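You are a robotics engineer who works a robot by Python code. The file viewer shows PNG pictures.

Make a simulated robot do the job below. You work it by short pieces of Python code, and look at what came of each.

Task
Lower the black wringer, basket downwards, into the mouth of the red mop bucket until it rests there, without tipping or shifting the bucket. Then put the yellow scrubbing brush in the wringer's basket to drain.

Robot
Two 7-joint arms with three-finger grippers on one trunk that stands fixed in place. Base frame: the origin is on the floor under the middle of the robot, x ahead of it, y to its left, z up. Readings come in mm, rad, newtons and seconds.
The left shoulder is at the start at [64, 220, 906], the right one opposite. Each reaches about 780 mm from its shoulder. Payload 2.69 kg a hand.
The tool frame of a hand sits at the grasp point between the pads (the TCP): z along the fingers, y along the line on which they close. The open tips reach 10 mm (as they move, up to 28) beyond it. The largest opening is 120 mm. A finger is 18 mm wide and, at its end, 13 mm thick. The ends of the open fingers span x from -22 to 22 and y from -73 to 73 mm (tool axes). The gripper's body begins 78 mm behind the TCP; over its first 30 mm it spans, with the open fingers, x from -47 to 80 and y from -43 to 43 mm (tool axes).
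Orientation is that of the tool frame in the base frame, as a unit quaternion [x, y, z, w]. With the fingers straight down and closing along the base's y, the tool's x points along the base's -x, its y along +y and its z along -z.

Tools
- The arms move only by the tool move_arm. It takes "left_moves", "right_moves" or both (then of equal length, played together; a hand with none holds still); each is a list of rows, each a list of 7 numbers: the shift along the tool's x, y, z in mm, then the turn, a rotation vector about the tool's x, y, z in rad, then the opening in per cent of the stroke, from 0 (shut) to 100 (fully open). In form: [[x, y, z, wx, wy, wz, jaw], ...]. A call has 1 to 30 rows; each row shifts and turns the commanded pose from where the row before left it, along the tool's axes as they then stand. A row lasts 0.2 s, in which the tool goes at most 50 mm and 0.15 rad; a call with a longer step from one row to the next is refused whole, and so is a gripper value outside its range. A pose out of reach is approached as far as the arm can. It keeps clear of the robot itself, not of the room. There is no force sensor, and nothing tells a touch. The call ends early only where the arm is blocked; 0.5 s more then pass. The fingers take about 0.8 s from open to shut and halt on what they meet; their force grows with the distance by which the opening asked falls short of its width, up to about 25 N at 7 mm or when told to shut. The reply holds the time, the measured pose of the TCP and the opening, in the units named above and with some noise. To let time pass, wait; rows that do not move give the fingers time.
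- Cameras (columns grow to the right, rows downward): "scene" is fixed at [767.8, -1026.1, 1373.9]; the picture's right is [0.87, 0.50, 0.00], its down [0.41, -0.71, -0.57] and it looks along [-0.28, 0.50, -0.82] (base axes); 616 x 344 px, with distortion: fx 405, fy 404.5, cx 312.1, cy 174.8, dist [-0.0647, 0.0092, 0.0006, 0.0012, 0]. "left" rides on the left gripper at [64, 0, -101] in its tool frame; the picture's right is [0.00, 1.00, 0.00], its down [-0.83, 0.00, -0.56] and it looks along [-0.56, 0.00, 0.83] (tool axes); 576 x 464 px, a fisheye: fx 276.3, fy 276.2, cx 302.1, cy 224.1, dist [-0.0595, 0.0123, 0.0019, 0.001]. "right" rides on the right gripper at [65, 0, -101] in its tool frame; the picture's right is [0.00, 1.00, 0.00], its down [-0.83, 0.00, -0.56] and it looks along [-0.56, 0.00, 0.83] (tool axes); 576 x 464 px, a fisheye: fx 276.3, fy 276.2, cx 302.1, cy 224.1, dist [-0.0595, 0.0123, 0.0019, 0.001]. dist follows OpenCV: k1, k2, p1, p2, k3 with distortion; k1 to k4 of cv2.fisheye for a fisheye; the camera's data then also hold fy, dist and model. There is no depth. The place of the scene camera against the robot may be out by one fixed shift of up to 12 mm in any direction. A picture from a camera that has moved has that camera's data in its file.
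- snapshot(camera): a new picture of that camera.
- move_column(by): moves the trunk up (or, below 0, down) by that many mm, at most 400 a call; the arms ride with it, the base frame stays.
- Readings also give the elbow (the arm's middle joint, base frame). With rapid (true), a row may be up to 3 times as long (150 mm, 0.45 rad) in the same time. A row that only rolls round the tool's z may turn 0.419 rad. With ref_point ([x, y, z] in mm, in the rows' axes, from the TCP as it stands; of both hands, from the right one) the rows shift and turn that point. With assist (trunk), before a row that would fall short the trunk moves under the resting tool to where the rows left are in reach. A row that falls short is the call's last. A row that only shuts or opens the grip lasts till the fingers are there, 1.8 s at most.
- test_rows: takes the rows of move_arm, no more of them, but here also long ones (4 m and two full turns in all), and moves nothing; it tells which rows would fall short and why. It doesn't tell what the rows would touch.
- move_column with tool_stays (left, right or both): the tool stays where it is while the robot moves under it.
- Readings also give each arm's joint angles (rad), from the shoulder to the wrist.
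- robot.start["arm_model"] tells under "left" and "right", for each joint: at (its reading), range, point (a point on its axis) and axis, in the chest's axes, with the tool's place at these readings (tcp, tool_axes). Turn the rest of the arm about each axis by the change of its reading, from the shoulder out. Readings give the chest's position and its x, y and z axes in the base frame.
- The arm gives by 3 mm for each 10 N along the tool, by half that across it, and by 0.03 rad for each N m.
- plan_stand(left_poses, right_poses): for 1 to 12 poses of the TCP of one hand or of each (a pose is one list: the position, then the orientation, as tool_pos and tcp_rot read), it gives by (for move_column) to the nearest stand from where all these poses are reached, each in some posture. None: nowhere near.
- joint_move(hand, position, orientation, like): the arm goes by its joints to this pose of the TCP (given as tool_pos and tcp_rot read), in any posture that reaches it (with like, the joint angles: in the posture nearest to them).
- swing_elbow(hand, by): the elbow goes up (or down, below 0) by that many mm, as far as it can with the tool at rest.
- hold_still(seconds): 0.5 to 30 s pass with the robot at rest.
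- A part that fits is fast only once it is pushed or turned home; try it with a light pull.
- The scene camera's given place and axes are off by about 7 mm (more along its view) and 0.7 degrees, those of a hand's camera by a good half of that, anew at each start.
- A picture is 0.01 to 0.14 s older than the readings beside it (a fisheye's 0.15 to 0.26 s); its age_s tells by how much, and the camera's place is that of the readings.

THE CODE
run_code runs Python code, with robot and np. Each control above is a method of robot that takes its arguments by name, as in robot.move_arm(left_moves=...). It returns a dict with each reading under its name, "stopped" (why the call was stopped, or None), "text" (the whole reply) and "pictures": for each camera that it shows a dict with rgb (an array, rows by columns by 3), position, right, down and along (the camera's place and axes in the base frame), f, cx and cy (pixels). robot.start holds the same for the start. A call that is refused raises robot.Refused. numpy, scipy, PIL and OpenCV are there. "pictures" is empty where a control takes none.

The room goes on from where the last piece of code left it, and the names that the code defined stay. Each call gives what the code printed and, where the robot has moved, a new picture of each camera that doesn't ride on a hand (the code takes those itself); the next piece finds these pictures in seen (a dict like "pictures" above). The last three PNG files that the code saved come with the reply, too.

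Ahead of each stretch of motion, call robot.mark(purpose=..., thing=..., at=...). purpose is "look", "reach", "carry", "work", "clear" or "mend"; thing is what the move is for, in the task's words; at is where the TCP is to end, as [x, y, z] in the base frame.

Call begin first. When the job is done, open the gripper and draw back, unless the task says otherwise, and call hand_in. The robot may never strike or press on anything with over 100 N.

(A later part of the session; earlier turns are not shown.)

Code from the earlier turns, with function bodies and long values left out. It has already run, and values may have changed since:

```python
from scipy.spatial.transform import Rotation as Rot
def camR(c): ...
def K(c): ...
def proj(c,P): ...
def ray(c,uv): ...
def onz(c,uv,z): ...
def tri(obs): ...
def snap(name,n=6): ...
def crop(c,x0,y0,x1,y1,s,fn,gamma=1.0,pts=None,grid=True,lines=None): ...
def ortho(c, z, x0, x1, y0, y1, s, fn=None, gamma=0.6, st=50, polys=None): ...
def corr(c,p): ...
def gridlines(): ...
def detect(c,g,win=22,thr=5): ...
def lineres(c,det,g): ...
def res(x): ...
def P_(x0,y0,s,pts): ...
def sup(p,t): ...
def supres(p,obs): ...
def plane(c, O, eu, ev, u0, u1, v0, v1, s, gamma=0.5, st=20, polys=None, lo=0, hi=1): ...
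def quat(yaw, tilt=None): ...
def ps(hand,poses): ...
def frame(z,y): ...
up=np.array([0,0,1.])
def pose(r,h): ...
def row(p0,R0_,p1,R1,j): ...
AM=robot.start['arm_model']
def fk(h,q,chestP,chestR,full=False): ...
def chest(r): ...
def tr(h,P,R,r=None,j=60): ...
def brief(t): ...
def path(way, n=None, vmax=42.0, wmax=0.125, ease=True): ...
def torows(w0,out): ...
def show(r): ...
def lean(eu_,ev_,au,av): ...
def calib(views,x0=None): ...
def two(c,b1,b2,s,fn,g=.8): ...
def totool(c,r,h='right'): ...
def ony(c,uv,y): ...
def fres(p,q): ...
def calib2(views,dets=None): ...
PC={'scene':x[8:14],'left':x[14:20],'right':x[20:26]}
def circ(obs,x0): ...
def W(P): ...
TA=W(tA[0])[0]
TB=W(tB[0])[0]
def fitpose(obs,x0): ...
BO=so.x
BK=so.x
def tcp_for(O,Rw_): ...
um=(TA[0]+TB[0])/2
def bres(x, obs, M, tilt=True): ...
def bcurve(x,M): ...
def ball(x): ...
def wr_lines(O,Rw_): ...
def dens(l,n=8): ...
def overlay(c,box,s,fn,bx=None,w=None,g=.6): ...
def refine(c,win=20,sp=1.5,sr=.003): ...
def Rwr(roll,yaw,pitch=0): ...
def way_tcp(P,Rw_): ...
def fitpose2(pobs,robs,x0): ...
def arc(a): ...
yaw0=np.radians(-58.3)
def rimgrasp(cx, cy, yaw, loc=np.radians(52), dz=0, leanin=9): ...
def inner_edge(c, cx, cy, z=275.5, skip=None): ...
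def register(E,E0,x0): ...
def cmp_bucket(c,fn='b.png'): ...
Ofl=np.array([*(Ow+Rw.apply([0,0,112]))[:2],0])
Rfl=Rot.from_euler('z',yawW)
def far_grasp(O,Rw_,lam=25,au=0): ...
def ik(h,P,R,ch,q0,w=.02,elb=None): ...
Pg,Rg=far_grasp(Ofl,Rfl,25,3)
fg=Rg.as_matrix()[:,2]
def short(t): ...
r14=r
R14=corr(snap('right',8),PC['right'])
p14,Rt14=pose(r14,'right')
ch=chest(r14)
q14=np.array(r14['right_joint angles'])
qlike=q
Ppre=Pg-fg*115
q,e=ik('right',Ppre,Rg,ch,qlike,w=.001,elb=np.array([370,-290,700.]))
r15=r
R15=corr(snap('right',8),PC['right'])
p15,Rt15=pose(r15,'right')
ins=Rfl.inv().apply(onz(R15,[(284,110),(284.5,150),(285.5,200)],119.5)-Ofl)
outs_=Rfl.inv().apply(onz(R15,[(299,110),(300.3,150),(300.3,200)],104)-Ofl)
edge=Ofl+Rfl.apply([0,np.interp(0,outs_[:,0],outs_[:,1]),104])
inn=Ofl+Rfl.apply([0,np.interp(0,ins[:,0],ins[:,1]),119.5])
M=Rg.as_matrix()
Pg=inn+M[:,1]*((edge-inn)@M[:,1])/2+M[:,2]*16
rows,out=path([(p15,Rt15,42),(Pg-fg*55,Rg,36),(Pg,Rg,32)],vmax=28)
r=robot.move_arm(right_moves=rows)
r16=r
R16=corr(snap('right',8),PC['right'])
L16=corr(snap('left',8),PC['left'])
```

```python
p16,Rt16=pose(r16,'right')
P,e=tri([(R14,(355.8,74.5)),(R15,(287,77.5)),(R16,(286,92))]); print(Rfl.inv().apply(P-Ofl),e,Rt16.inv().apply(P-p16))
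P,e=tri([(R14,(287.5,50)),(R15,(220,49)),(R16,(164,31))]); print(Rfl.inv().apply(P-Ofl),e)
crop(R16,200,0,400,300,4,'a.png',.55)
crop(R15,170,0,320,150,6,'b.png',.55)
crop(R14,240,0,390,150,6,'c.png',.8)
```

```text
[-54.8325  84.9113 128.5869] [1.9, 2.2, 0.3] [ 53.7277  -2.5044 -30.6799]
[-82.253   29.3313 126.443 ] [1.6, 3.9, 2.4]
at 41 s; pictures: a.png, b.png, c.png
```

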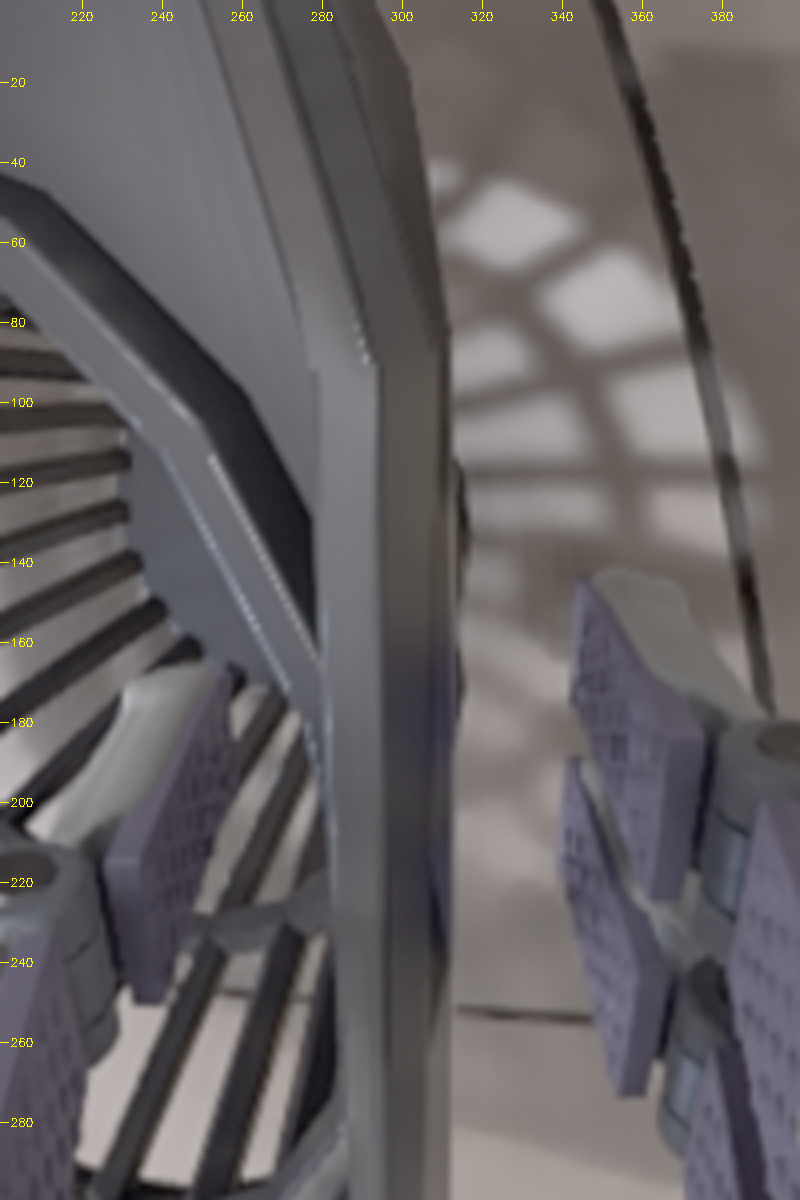

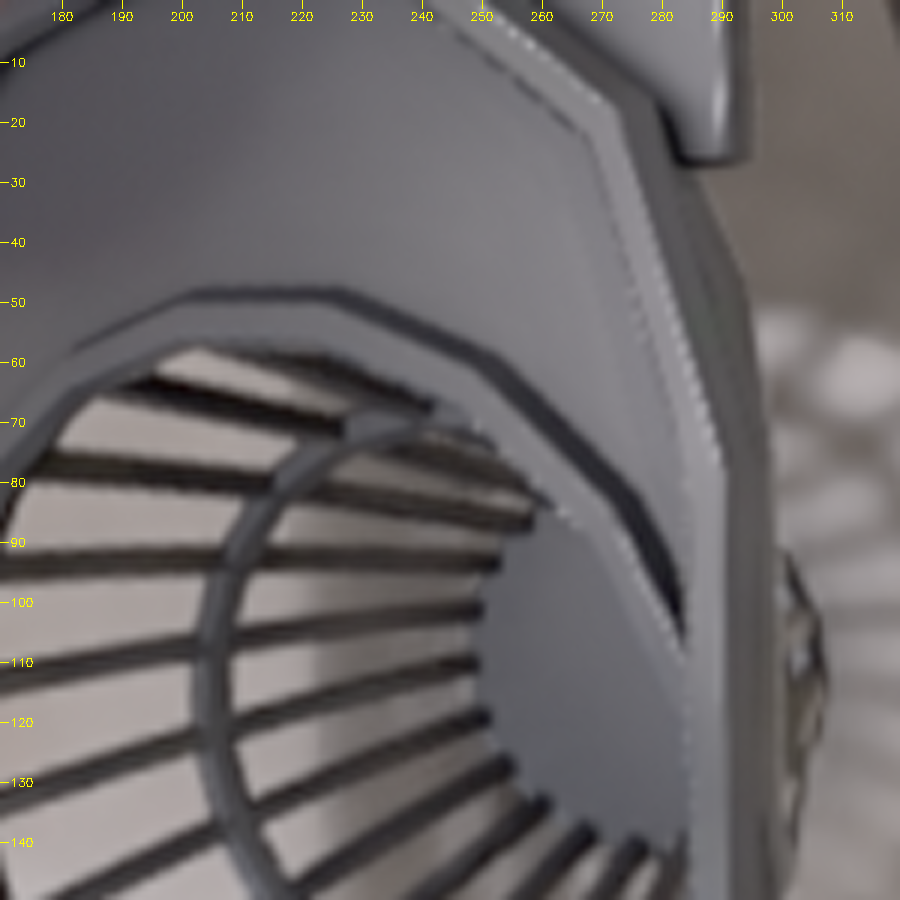

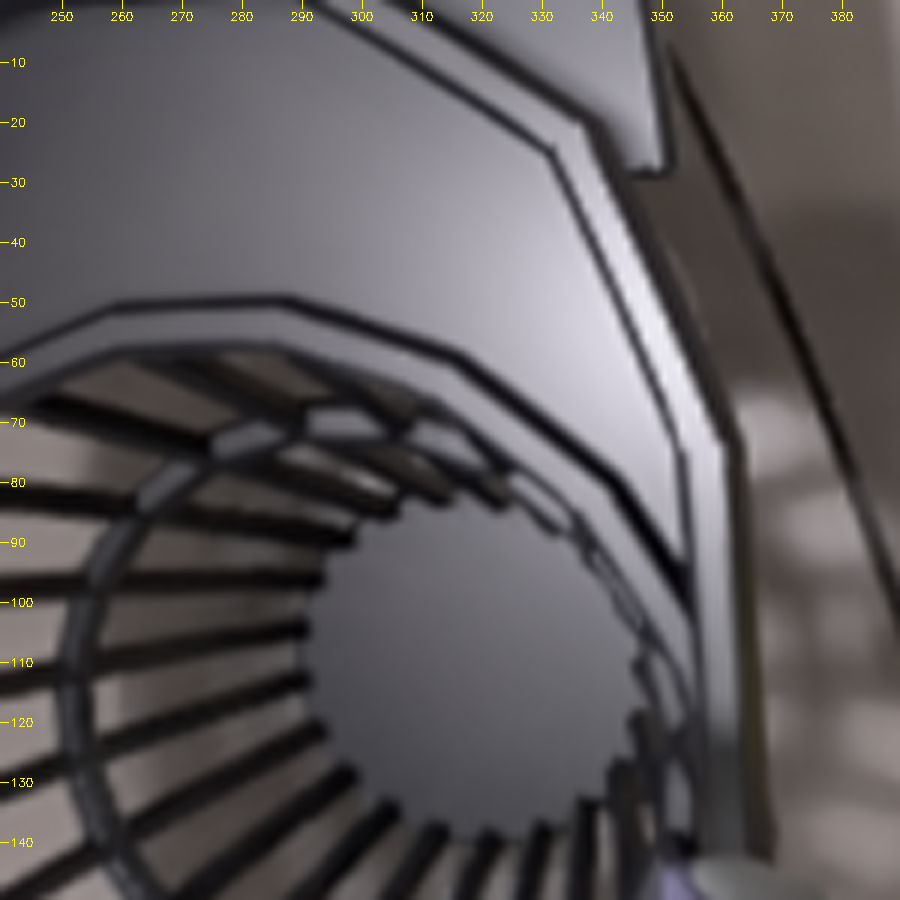

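```python
for n,o in(('top in',[(353,76),(284,79),(279,92)]),('top out',[(360.5,74),(291,77),(294,90)]),('bot out',[(364,72),(298,70),(312,83)])):
    P,e=tri(list(zip((R14,R15,R16),o))); print(n,Rfl.inv().apply(P-Ofl),e,Rt16.inv().apply(P-p16))
t16=totool(R16,r16)
def onplane(c,uv,P0,n):
    v=ray(c,uv); return c['position']+v*(((P0-c['position'])@n)/(v@n))[:,None]
print(Rt16.inv().apply(onz(R16,[(280,120),(282,200),(286,280)],127.5)-p16)); print(Rt16.inv().apply(onz(R16,[(312,120),(312.5,200),(312,280)],108)-p16))
```

```text
top in [-53.9481  82.1846 127.6222] [1.5, 2.5, 1.0] [ 52.9019  -4.5589 -28.6197]
top out [-55.5579  89.0394 131.1648] [1.6, 2.3, 0.8] [ 54.3073   0.1501 -34.7825]
bot out [-57.717   90.2357 122.5974] [0.5, 0.2, 0.5] [ 56.9029   4.7827 -27.6205]
[[ 45.3756  -4.4469 -28.1076]
 [ 17.8945  -4.7032 -26.4226]
 [-21.8124  -4.7566 -24.1344]]
[[ 41.7227   5.3616 -10.9215]
 [  8.6101   6.1687  -9.4067]
 [-38.8954   7.1725  -7.1623]]
at 41 s; pictures: none, as the robot has not moved
```

```python
robot.mark(purpose='reach',thing='black wringer',at=[float(v) for v in Pg-fg*9])
r=robot.move_arm(right_moves=[[0,.5,-9,0,0,0,24],[0,0,0,0,0,0,0]]); print(r['right_finger_gap'],r['right_tool_pos'],r['stopped']); r17=r
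R17=corr(snap('right',6),PC['right'])
p17,Rt17=pose(r17,'right')
Pl=p17+np.array([14,6,60.])
rows,_=path([(p17,Rt17,0),(Pl,Rt17,0)],vmax=18)
print(short(robot.test_rows(right_moves=rows)['text']))
crop(R17,0,0,576,464,2,'a.png',.6)
```

```text
10.3 [501.9, -200.1, 109.1] None
every row is in reach
at 42 s; pictures: scene, a.png
```

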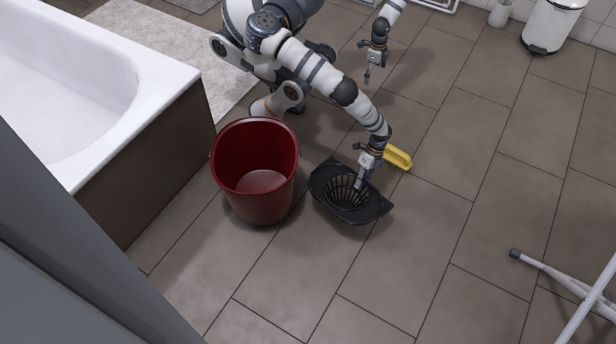

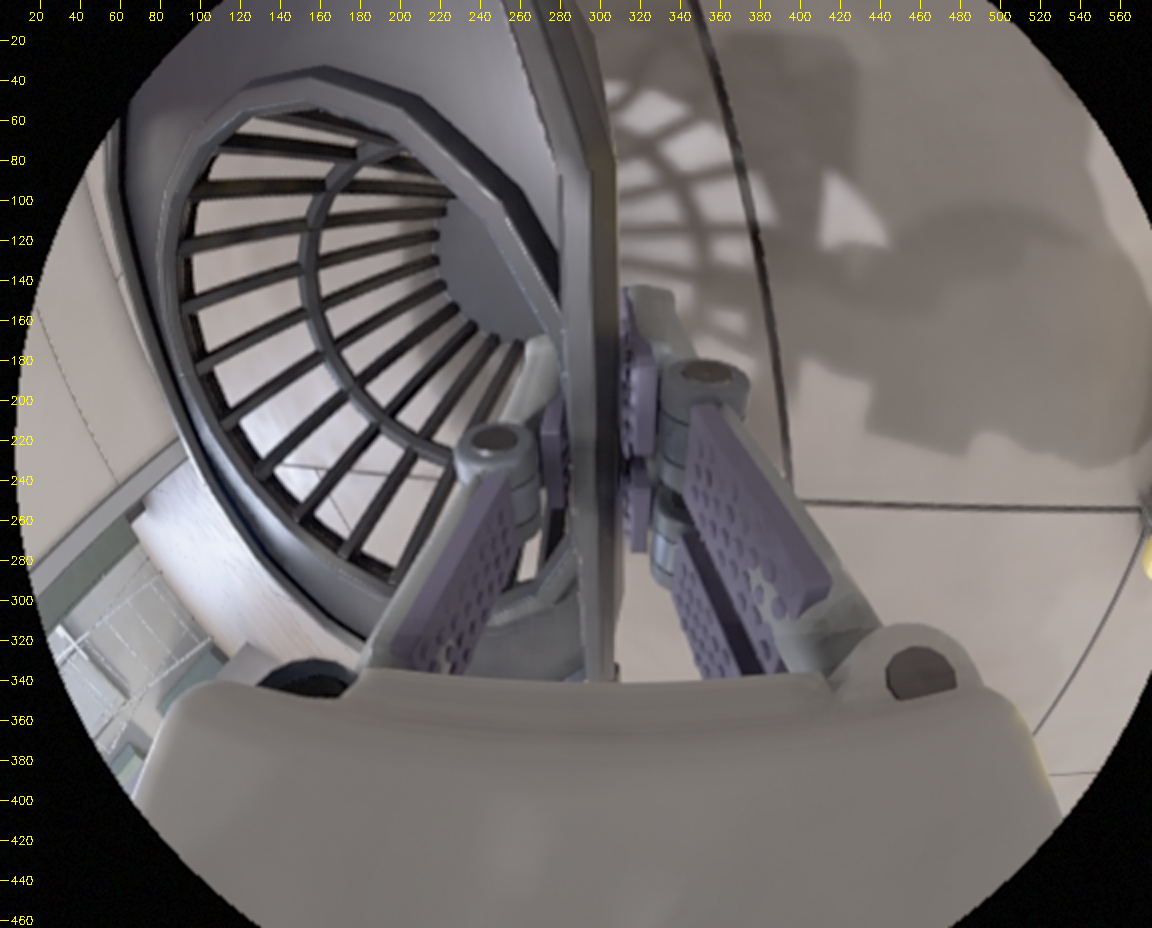

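```python
robot.mark(purpose='carry',thing='black wringer',at=[float(v) for v in Pl])
r=robot.move_arm(right_moves=rows); show(r); r18=r
R18=corr(snap('right',6),PC['right']); S18=corr(snap('scene',8),PC['scene']); L18=corr(snap('left',8),PC['left'])
crop(R18,0,0,576,464,2,'a.png',.6)
crop(S18,295,135,405,230,9,'b.png',.6); crop(L18,0,150,110,330,6,'c.png',.6)
```

```text
time_s: 43.1
left_tool_pos: [340.1, 209.9, 256.8]
left_tcp_rot: [0.0, 1.0, 0.0, 0.0]
left_finger_gap: 119.8
left_joint angles: [2.709, 0.654, 0.45, 2.382, 0.967, 0.782, -1.3]
left_elbow: [365.7, 389.4, 680.2]
right_tool_pos: [516.7, -193.1, 169.9]
right_tcp_rot: [0.133, 0.968, -0.214, -0.002]
right_finger_gap: 10.3
right_joint angles: [2.316, 0.063, 0.571, 1.21, -1.389, -1.021, 1.408]
right_elbow: [419.3, -222.2, 585.6]
right joints allow a turn about the tool's z of: [1.571, -4.363]
trunk travel left (down, up): [0.0, 438.0]
chest position: [116.4, 0.7, 646.9]
chest axes: [[0.6747, 0.0, -0.7381], [0.0, 1.0, 0.0], [0.7381, 0.0, 0.6747]]
stopped None
at 43 s; pictures: scene, a.png, b.png, c.png
```

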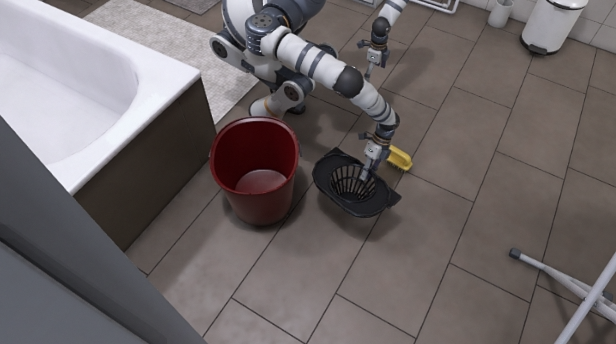

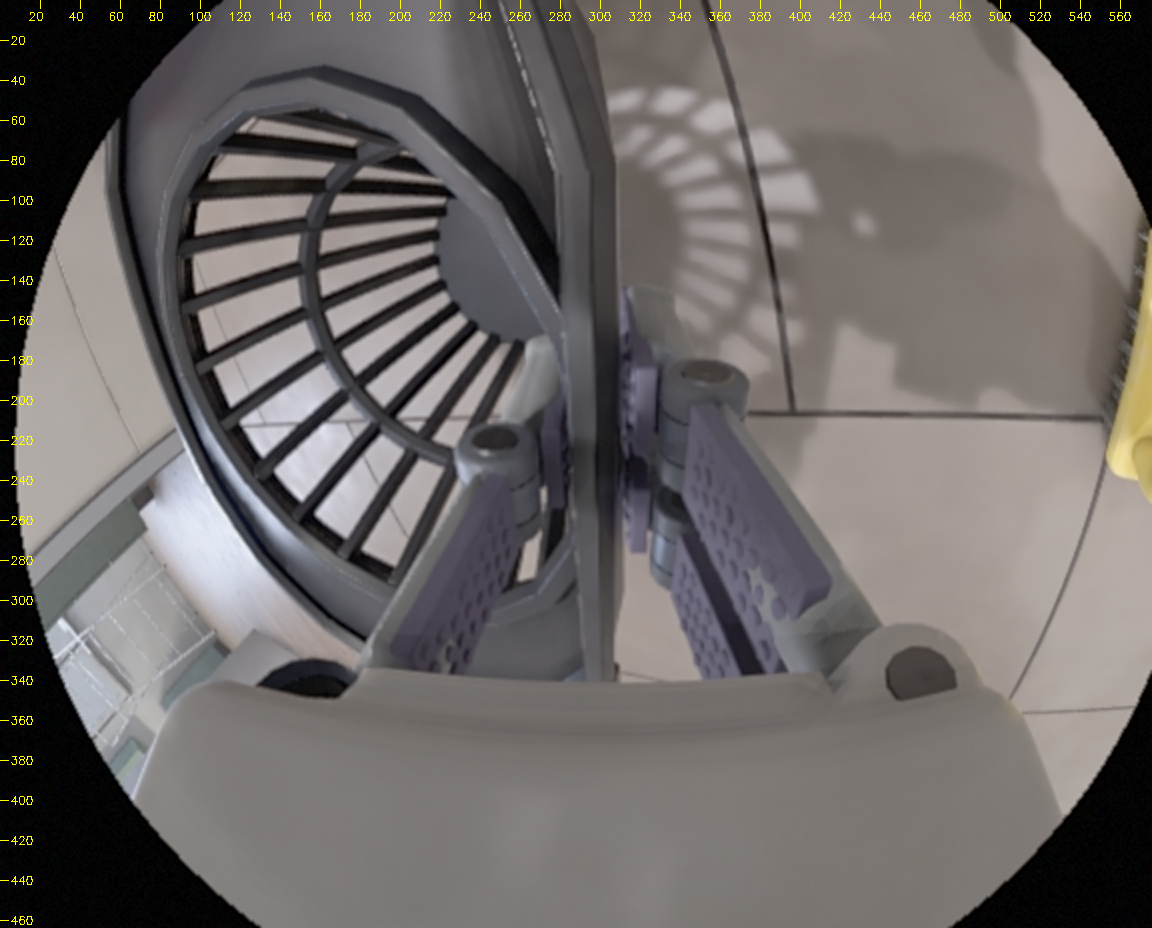

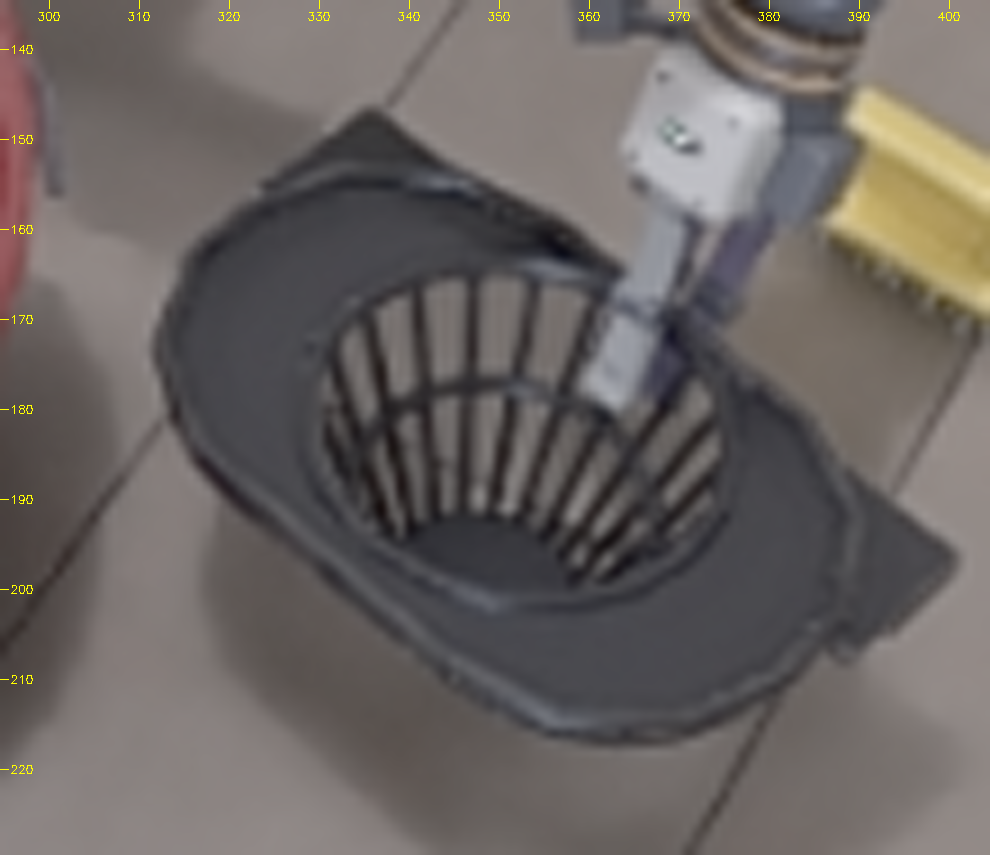

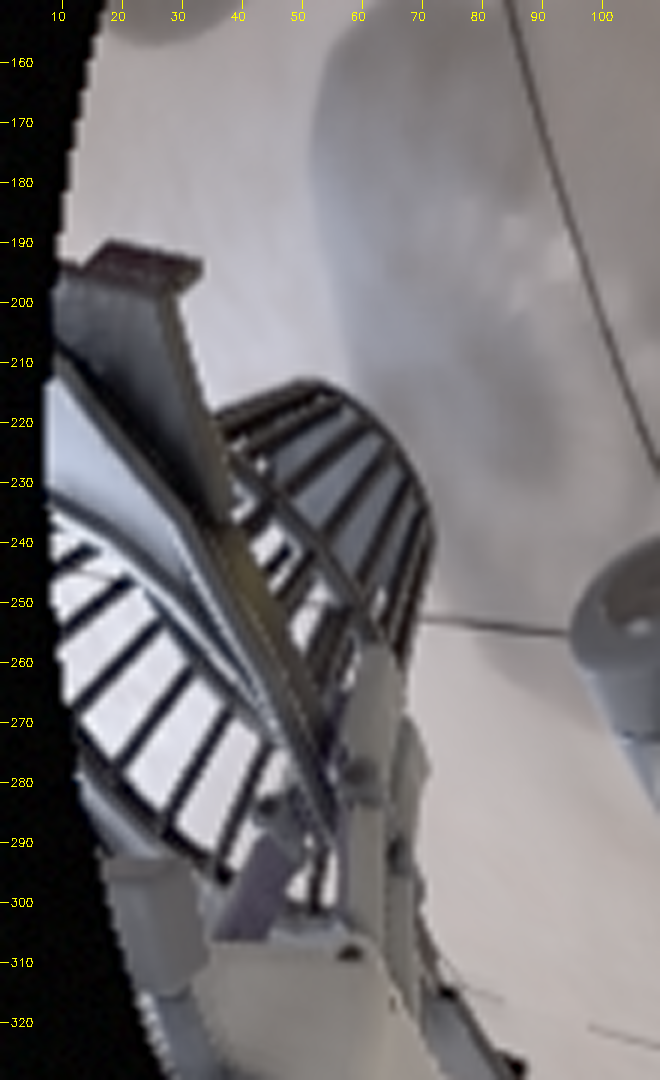

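```python
p18,Rt18=pose(r18,'right')
sA,sB=P_(295,135,9,[(375,107),(960,561)]); lA=P_(0,150,6,[(160,296)])
ringR=P_(0,0,2,[(325,88),(255,95),(205,140),(175,210),(168,290),(183,375),(220,465),(290,545),(370,598),(410,112),(500,203),(550,300),(520,605)])
midR=P_(0,0,2,[(380,155),(330,185),(312,228),(309,268),(315,312),(330,355),(352,392),(385,425),(420,448)])
ringS=P_(295,135,9,[(315,440),(335,330),(420,277),(540,265),(735,440),(715,520),(640,580),(520,600),(400,565),(335,500)])
Ow,Rw=fitpose2([(S18,np.array([TA,TB]),np.array([sA,sB]),.6),(L18,np.array([TA]),lA,1.2)],[(R18,(84,120),ringR,2),(R18,(64.5,58),midR,2),(S18,(84,120),ringS,.8)],np.r_[497,-270,60,Rwr(-4,-15).as_rotvec()])
print(Ow,np.degrees(Rw.as_euler('xyz')))
Oin=Rt18.inv().apply(Ow-p18); Rin=Rt18.inv()*Rw
print('TCP in wringer',Rw.inv().apply(p18-Ow),'f in wringer',Rin.inv().apply([0,0,1]))
overlay(R18,(0,0,400,345),3,'b.png',None,(Ow,Rw))
robot.mark(purpose='carry',thing='black wringer',at=[float(v) for v in p18+up*280])
r=robot.move_column(by=280); show(r); r19=r
R19=corr(snap('right',6),PC['right'])
crop(R19,0,0,576,464,2,'a.png',.6)
```

```text
res [ 0.3  0.7  0.8 -0.4  2.6 -1.   0.1 -0.6  0.4  1.   0.7  0.1 -1.5 -1.1 -0.9 -1.7 -0.9  0.4 -0.3  2.  -1.  -0.8 -0.2  0.1  0.1 -0.1  0.2  0.2  0.8
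  0.1  0.7  0.4  0.3 -0.2 -0.3 -0.6 -1.  -0.3]
[ 497.4173 -279.4392   72.5759] [ -5.2614  -1.8768 -15.6879]
TCP in wringer [ -1.5914  79.0306 105.1184] f in wringer [ 0.0235 -0.3294 -0.9439]
time_s: 47.3
left_tool_pos: [341.4, 210.2, 537.1]
left_tcp_rot: [0.0, 1.0, -0.001, 0.003]
left_finger_gap: 119.8
left_joint angles: [2.646, 0.07, 0.08, 2.161, 0.918, 0.129, -0.935]
left_elbow: [330.8, 239.3, 1027.1]
right_tool_pos: [516.4, -192.8, 449.1]
right_tcp_rot: [0.135, 0.967, -0.216, 0.0]
right_finger_gap: 10.3
right_joint angles: [1.967, -0.211, 0.066, 0.693, -0.628, -0.976, 0.911]
right_elbow: [336.2, -154.9, 834.4]
trunk travel left (down, up): [-280.0, 158.0]
chest position: [47.8, 0.3, 918.1]
chest axes: [[0.8467, 0.0, -0.5321], [0.0, 1.0, 0.0001], [0.5321, -0.0001, 0.8467]]
stopped None
at 47 s; pictures: scene, b.png, a.png
```

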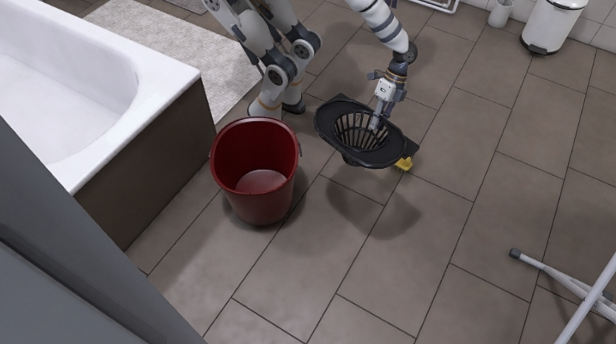

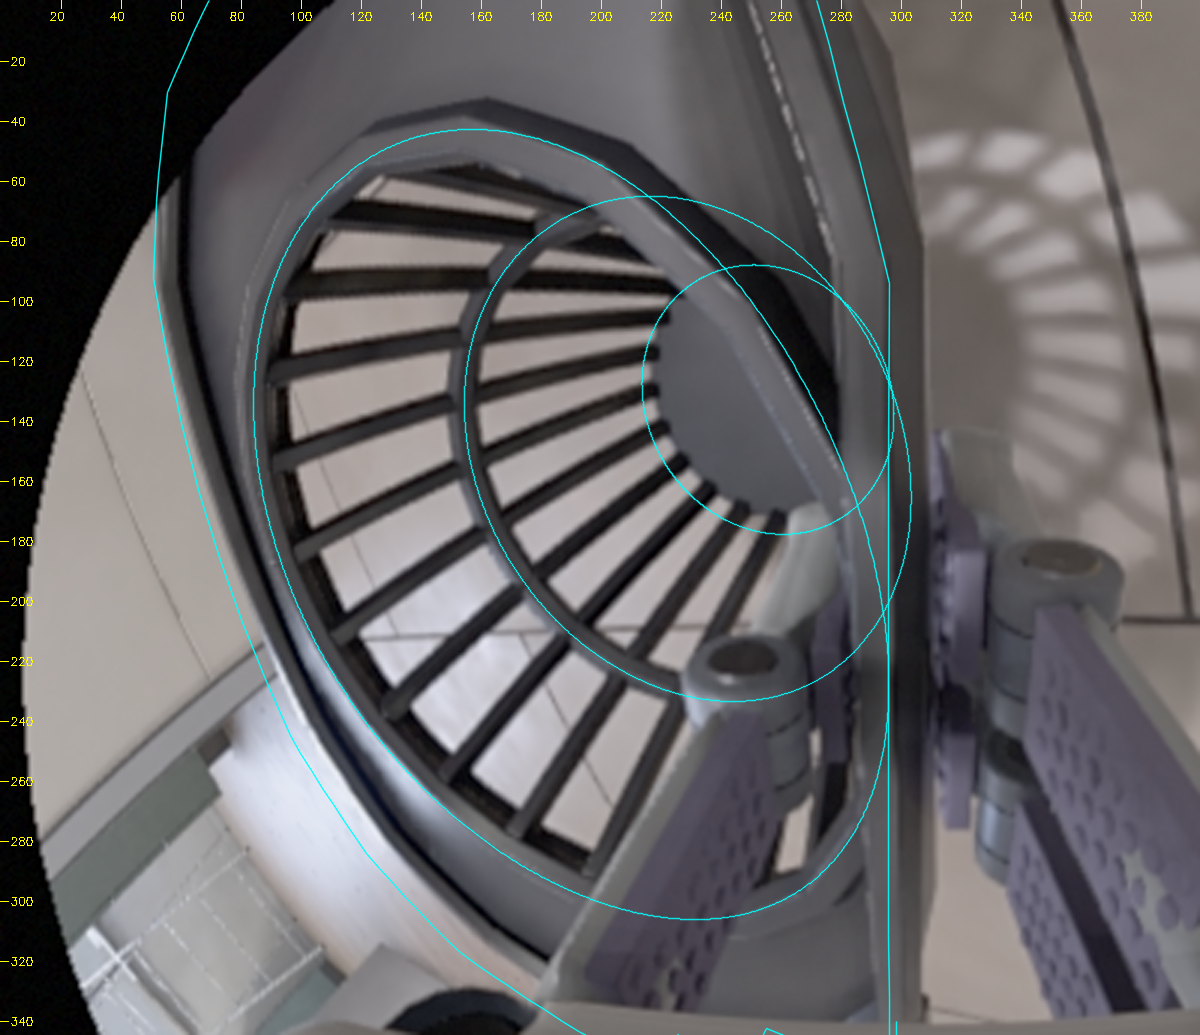

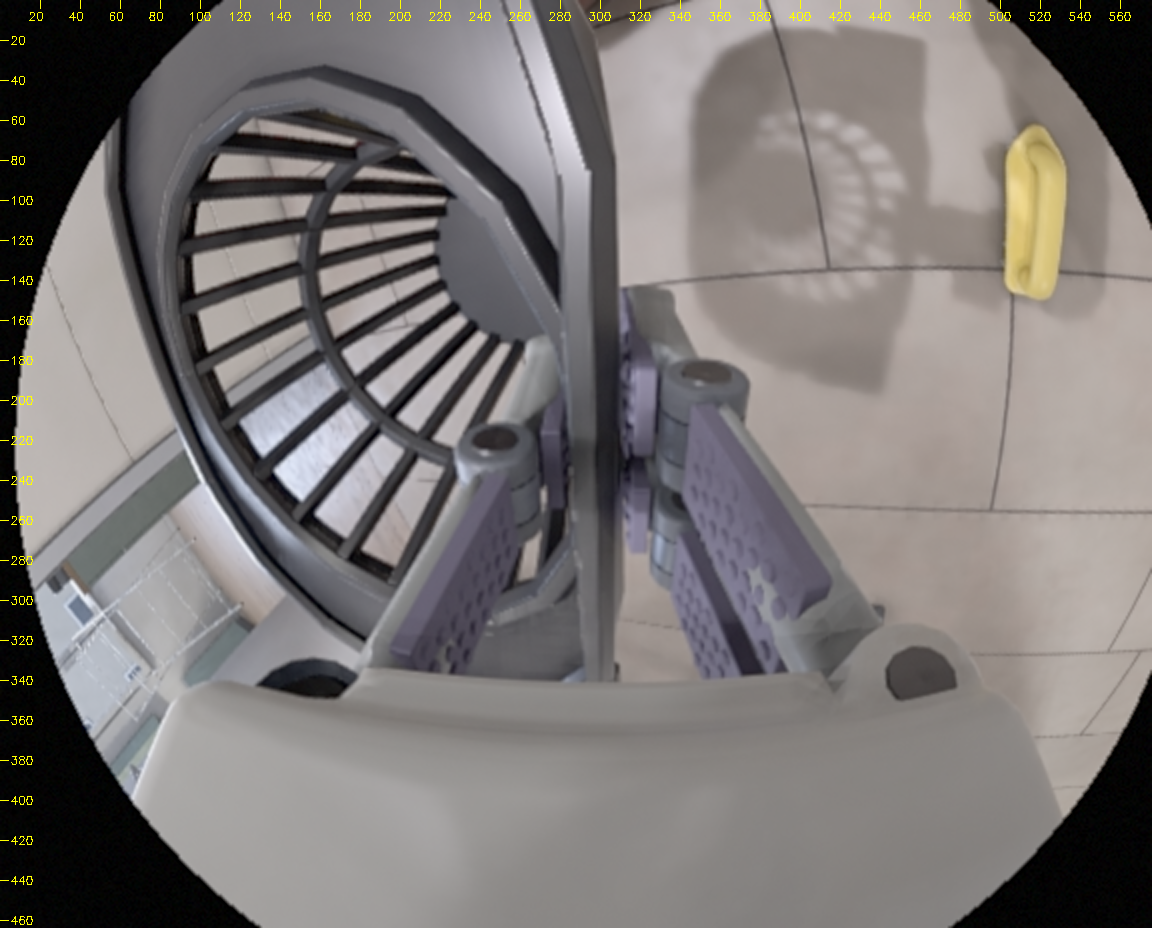

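```python
p19,Rt19=pose(r19,'right')
Bc=np.array([178.3,-393.0,0]); yawB=yaw0-np.radians(.8); bl=np.array([np.cos(yawB),np.sin(yawB),0]); bs=np.cross(up,bl)
RwT=Rot.from_matrix(np.c_[bs,-bl,up]); print(np.degrees(RwT.as_euler('xyz')))
Oseat=Bc+bl*50-bs*um+up*(285-109)
Oh=Oseat-bl*12
w1=tcp_for(np.array([370,-375,348.]),Rwr(-2,8,-1)); w2=tcp_for(np.r_[Oh[:2]+[18,5],338],RwT); w3=tcp_for(Oh+up*100,RwT); w4=tcp_for(Oseat+up*38,RwT)
rows,out=path([(p19,Rt19,0),(*w1,0),(*w2,0),(*w3,0),(*w4,0)],vmax=32,wmax=.085)
rim=bcurve(np.r_[Bc[:2],yawB,0,0,0],BO); rimi=bcurve(np.r_[Bc[:2],yawB,0,0,0],BK)
for P,R,j in out:
    O=P+R.apply(Oin); pts=np.vstack([dens(l,3) for l in wr_lines(O,R*Rin)])
    print(np.round(P),np.round(O),np.round(np.degrees((R*Rin).as_euler('xyz')),1),round(np.linalg.norm(pts[:,None]-np.vstack([rim,rimi])[None],axis=2).min()))
print(len(rows),robot.test_rows(right_moves=rows+torows(w4,[(*tcp_for(Oseat-up*5,RwT),0)]))['text'])
```

```text
[ 0.   0.  30.9]
[ 503. -203.  449.] [ 487. -290.  352.] [ -5.2  -2.  -13.8] 148
[ 478. -222.  450.] [ 468. -309.  352.] [ -4.7  -1.8 -10. ] 127
[ 453. -239.  450.] [ 448. -326.  351.] [-4.1 -1.5 -6.2] 106
[ 428. -256.  450.] [ 428. -341.  350.] [-3.6 -1.3 -2.4] 89
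[ 402. -271.  450.] [ 407. -355.  349.] [-3.  -1.2  1.4] 74
[ 375. -284.  450.] [ 386. -367.  349.] [-2.4 -1.1  5.2] 66
[ 348. -297.  450.] [ 364. -378.  348.] [-1.9 -0.9  9. ] 63
[ 317. -309.  450.] [ 338. -388.  347.] [-1.6 -0.7 12.6] 63
[ 283. -320.  449.] [ 308. -398.  346.] [-1.3 -0.5 16.2] 63
[ 249. -331.  449.] [ 279. -406.  345.] [-1.  -0.4 19.9] 65
[ 218. -341.  447.] [ 252. -413.  343.] [-0.7 -0.2 23.5] 76
[ 192. -348.  445.] [ 230. -418.  341.] [-0.3 -0.1 27.2] 86
[ 175. -353.  443.] [ 217. -420.  338.] [-0.  -0.  30.8] 92
[ 164. -355.  422.] [ 206. -422.  317.] [ 0.   0.  30.9] 84
[ 157. -358.  386.] [ 199. -425.  281.] [ 0.   0.  30.9] 74
[ 157. -361.  356.] [ 199. -428.  251.] [ 0.   0.  30.9] 57
[ 160. -366.  333.] [ 202. -433.  227.] [ 0.   0.  30.9] 41
[ 163. -368.  319.] [ 205. -435.  214.] [ 0.   0.  30.9] 28
18 right hand would fall short: row 12, 13, 14, 15, 16, 17, 19 (row 12: joint 5 at its end (1 is at the shoulder); short by 19.0 mm and 0.052 rad; another posture of the arm reaches the last pose; with assist the robot looks for a place from which the rows are in reach)
at 47 s; pictures: scene
```

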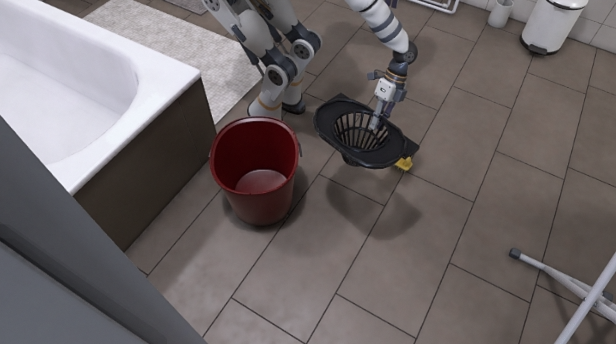

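```python
ch=chest(r19); q19=np.array(r19['right_joint angles'])
rng=np.random.default_rng(0); lo,hi=np.array(AM['right']['range']).T
for name,(P,R) in(('pre',w2),('seat',tcp_for(Oseat,RwT))):
    sols=[]
    for i in range(40):
        q,e=ik('right',P,R,ch,rng.uniform(lo,hi),w=.0003)
        if e<.5: sols.append(np.r_[q,fk('right',q,*ch,full=True)[2][3]])
    sols=np.array(sols); sols=sols[np.argsort(sols[:,2])]
    print(name); 
    for s in sols[::2]: print(np.round(s[:7],2),np.round(s[7:]))
```

```text
pre
[ 1.71 -0.38 -0.56  2.32 -0.03  1.19  0.04] [ 307. -126.  773.]
[ 1.95  0.27 -0.17  2.32  0.02  1.18 -0.76] [ 335. -302.  831.]
[ 1.94  0.93  0.2   2.32  0.05  1.2  -1.52] [ 235. -450.  847.]
[ 1.66  1.23  0.63  2.32  0.06  1.22 -1.9 ] [ 154. -489.  836.]
[ 1.12  1.35  1.25  2.32  0.06  1.24 -2.11] [ 105. -498.  826.]
[ 0.88  1.36  1.51  2.32  0.06  1.24 -2.17] [  91. -499.  822.]
[ 0.44  1.34  1.99  2.32  0.06  1.25 -2.28] [  65. -497.  815.]
[ 0.38  1.33  2.06  2.32  0.06  1.25 -2.3 ] [  61. -497.  814.]
seat
[ 0.07 -0.24 -2.55  1.6  -0.03  0.75  2.  ] [ -49. -167.  643.]
[ 0.16 -0.34 -2.38  1.6  -0.    0.75  1.79] [ -27. -141.  641.]
[ 1.32 -0.24 -0.6   1.6   0.12  0.85 -0.02] [ 244. -166.  683.]
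[ 1.42 -0.04 -0.35  1.6   0.11  0.88 -0.34] [ 268. -218.  697.]
[ 1.47  0.18 -0.11  1.6   0.08  0.9  -0.66] [ 273. -276.  710.]
[ 1.48  0.22 -0.07  1.6   0.08  0.91 -0.71] [ 273. -285.  712.]
[ 1.48  0.27 -0.02  1.6   0.07  0.91 -0.78] [ 270. -299.  715.]
[ 1.46  0.48  0.21  1.6   0.04  0.92 -1.07] [ 251. -350.  723.]
[ 1.21  0.84  0.8   1.6  -0.03  0.92 -1.62] [ 176. -423.  728.]
[ 1.08  0.9   1.01  1.6  -0.04  0.92 -1.76] [ 150. -434.  727.]
at 47 s; pictures: none, as the robot has not moved
```

```python
good={}
for ym in(-395,-415,-435,-455,-475):
    w1=tcp_for(np.array([375,ym,350.]),Rwr(-2,8,-1))
    rows,out=path([(p19,Rt19,0),(*w1,0),(*w2,0),(*w3,0),(*w4,0)],vmax=32,wmax=.085)
    tx=robot.test_rows(right_moves=rows+torows(w4,[(*tcp_for(Oseat-up*5,RwT),0)]))['text']; good[ym]=(rows,out)
    print(ym,len(rows),short(tx))
```

```text
-395 18 row 12, 13, 14, 15, 16, 17, 19 (row 12: joint 5 at its end (1 is at the shoulder); short by 17.0 mm and 0.035 rad; another posture of the arm reaches 
-415 18 every row is in reach
-435 19 every row is in reach
-455 19 every row is in reach
-475 20 every row is in reach
at 47 s; pictures: scene
```

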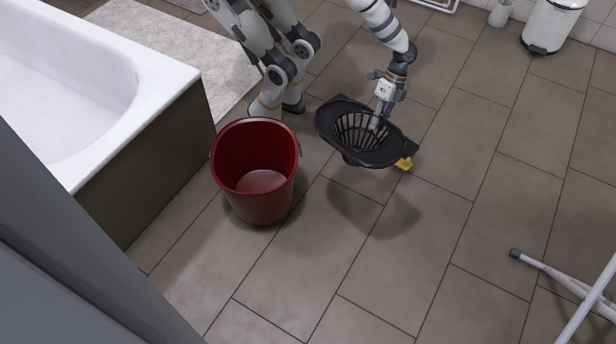

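```python
w1=tcp_for(np.array([375,-440,350.]),Rwr(-2,8,-1)); w2b=tcp_for(np.r_[Oh[:2]+[3,0],325],RwT)
rows,out=path([(p19,Rt19,0),(*w1,0),(*tcp_for(np.r_[Oh[:2]+[45,-4],346],Rwr(0,26)),0),(*w2b,0)],vmax=32,wmax=.085)
tx=robot.test_rows(right_moves=rows+torows(w2b,[(*tcp_for(Oseat-up*5,RwT),0)]))['text']; print(len(rows),tx)
if tx.startswith('every'):
    robot.mark(purpose='carry',thing='black wringer',at=[float(v) for v in w2b[0]])
    r=robot.move_arm(right_moves=rows); show(r); r20=r; print(w2b[0],w2b[1].as_quat())
    R20=corr(snap('right',6),PC['right']); S20=corr(snap('scene',8),PC['scene'])
    p20,Rt20=pose(r20,'right'); wp=(p20+Rt20.apply(Oin),Rt20*Rin)
    XB=np.r_[Bc[:2],yawB,0,0,0]
    overlay(R20,(0,0,576,464),2,'a.png',XB,None); overlay(S20,(180,85,325,235),7,'b.png',XB,wp)
```

```text
16 every row is in reach
time_s: 51.5
left_tool_pos: [341.3, 209.4, 536.6]
left_tcp_rot: [0.0, 1.0, -0.001, 0.003]
left_finger_gap: 119.8
left_joint angles: [2.646, 0.072, 0.08, 2.161, 0.918, 0.129, -0.935]
left_elbow: [328.9, 239.7, 1025.6]
right_tool_pos: [161.1, -358.0, 431.8]
right_tcp_rot: [-0.267, 0.95, -0.157, 0.05]
right_finger_gap: 10.3
right_joint angles: [1.77, -0.133, -0.403, 2.286, -0.016, 1.197, -0.257]
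right_elbow: [326.2, -193.7, 782.9]
right joints allow a turn about the tool's z of: [5.061, -2.967]
trunk travel left (down, up): [-280.0, 158.0]
chest position: [47.7, 0.3, 918.5]
chest axes: [[0.8469, 0.0, -0.5317], [0.0, 1.0, 0.0001], [0.5317, -0.0001, 0.8469]]
stopped None
[ 159.862  -358.0128  430.1184] [-0.2658  0.9494 -0.158   0.0555]
at 52 s; pictures: scene, a.png, b.png
```

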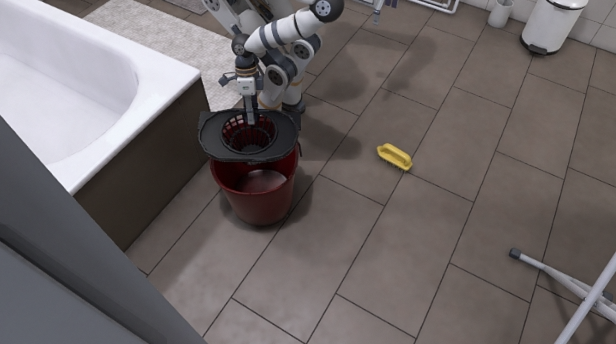

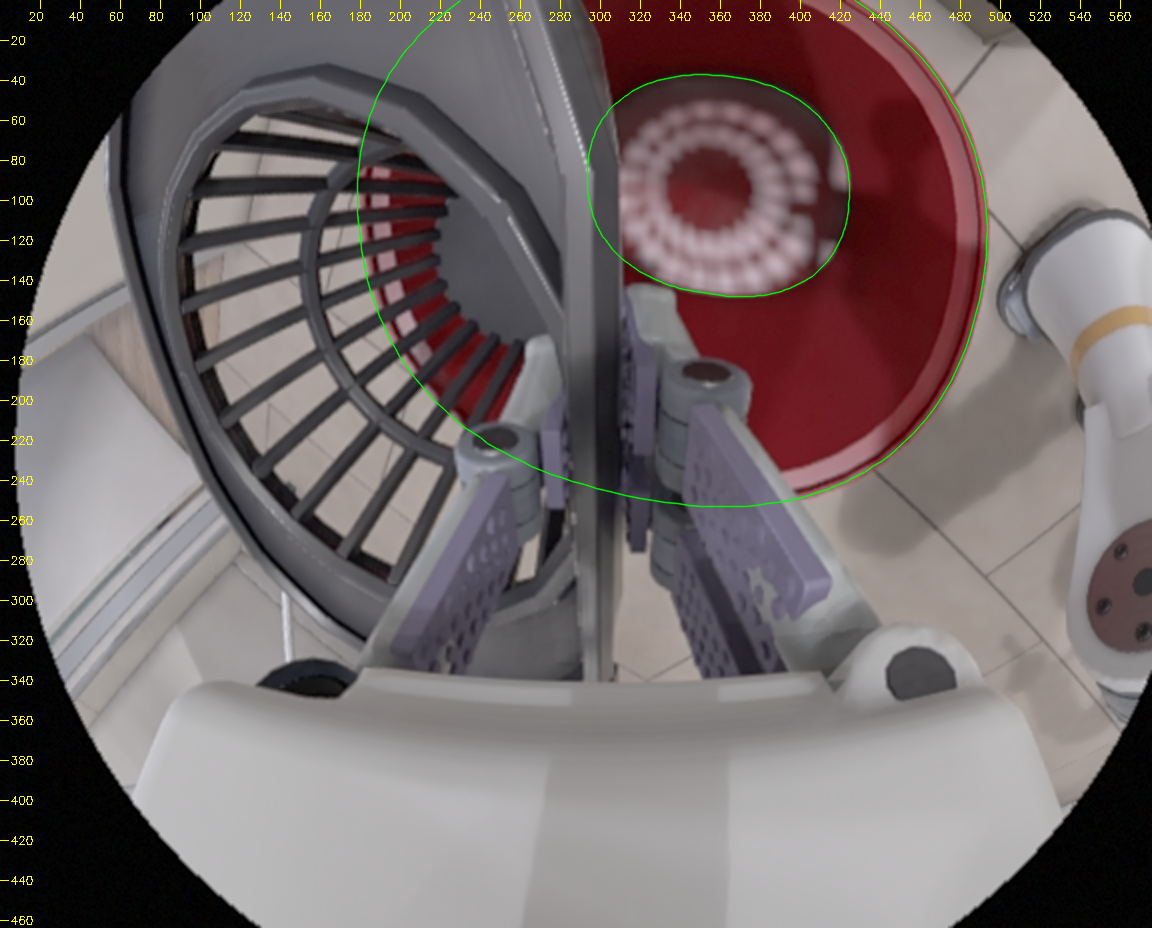

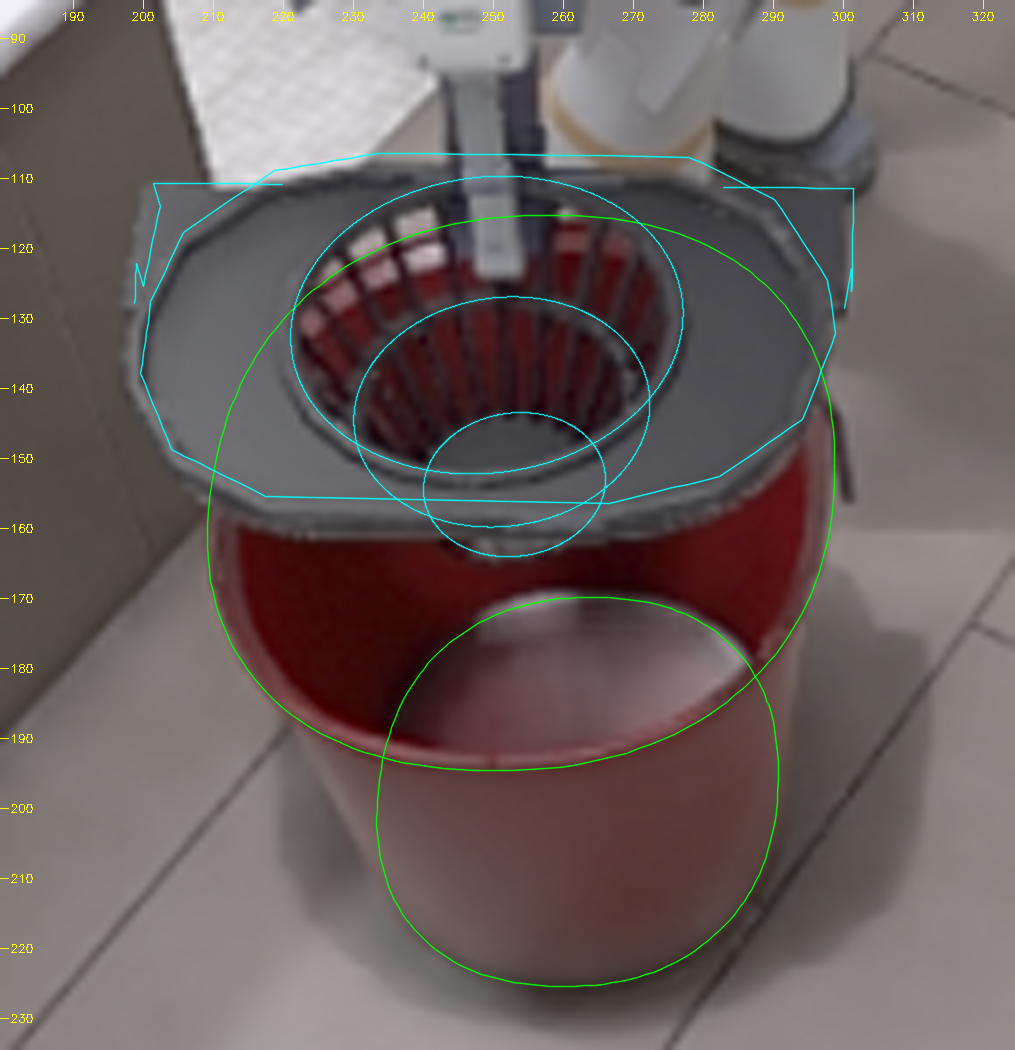

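```python
w3=tcp_for(Oh+up*90+bs*2,RwT); w4=tcp_for(Oseat+up*36+bs*3-bl*3,RwT)
rows,out=path([(p20,Rt20,0),(*w3,0),(*w4,0)],vmax=26)
robot.mark(purpose='carry',thing='black wringer',at=[float(v) for v in w4[0]])
r=robot.move_arm(right_moves=rows); show(r); r21=r; print(w4[0],w4[1].as_quat())
R21=corr(snap('right',8),PC['right']); S21=corr(snap('scene',16),PC['scene'])
p21,Rt21=pose(r21,'right'); wp=(p21+Rt21.apply(Oin),Rt21*Rin)
overlay(R21,(0,0,576,464),2,'a.png',XB,None); overlay(S21,(195,105,315,205),9,'b.png',XB,wp); crop(S21,195,105,315,205,9,'c.png',.55)
```

```text
time_s: 53.1
left_tool_pos: [341.3, 209.3, 536.6]
left_tcp_rot: [0.0, 1.0, -0.001, 0.003]
left_finger_gap: 119.8
left_joint angles: [2.648, 0.072, 0.08, 2.161, 0.918, 0.129, -0.935]
left_elbow: [328.9, 239.7, 1025.6]
right_tool_pos: [166.1, -363.9, 319.3]
right_tcp_rot: [-0.265, 0.949, -0.158, 0.061]
right_finger_gap: 10.3
right_joint angles: [1.518, -0.086, -0.367, 1.792, 0.086, 0.974, -0.298]
right_elbow: [287.3, -205.7, 719.7]
right joints allow a turn about the tool's z of: [5.585, -3.142]
trunk travel left (down, up): [-280.0, 158.0]
chest position: [47.7, 0.3, 918.5]
chest axes: [[0.8469, 0.0001, -0.5317], [0.0, 1.0, 0.0001], [0.5317, -0.0001, 0.8469]]
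stopped None
[ 164.058  -364.1947  317.1184] [-0.2658  0.9494 -0.158   0.0555]
at 53 s; pictures: scene, a.png, b.png, c.png
```

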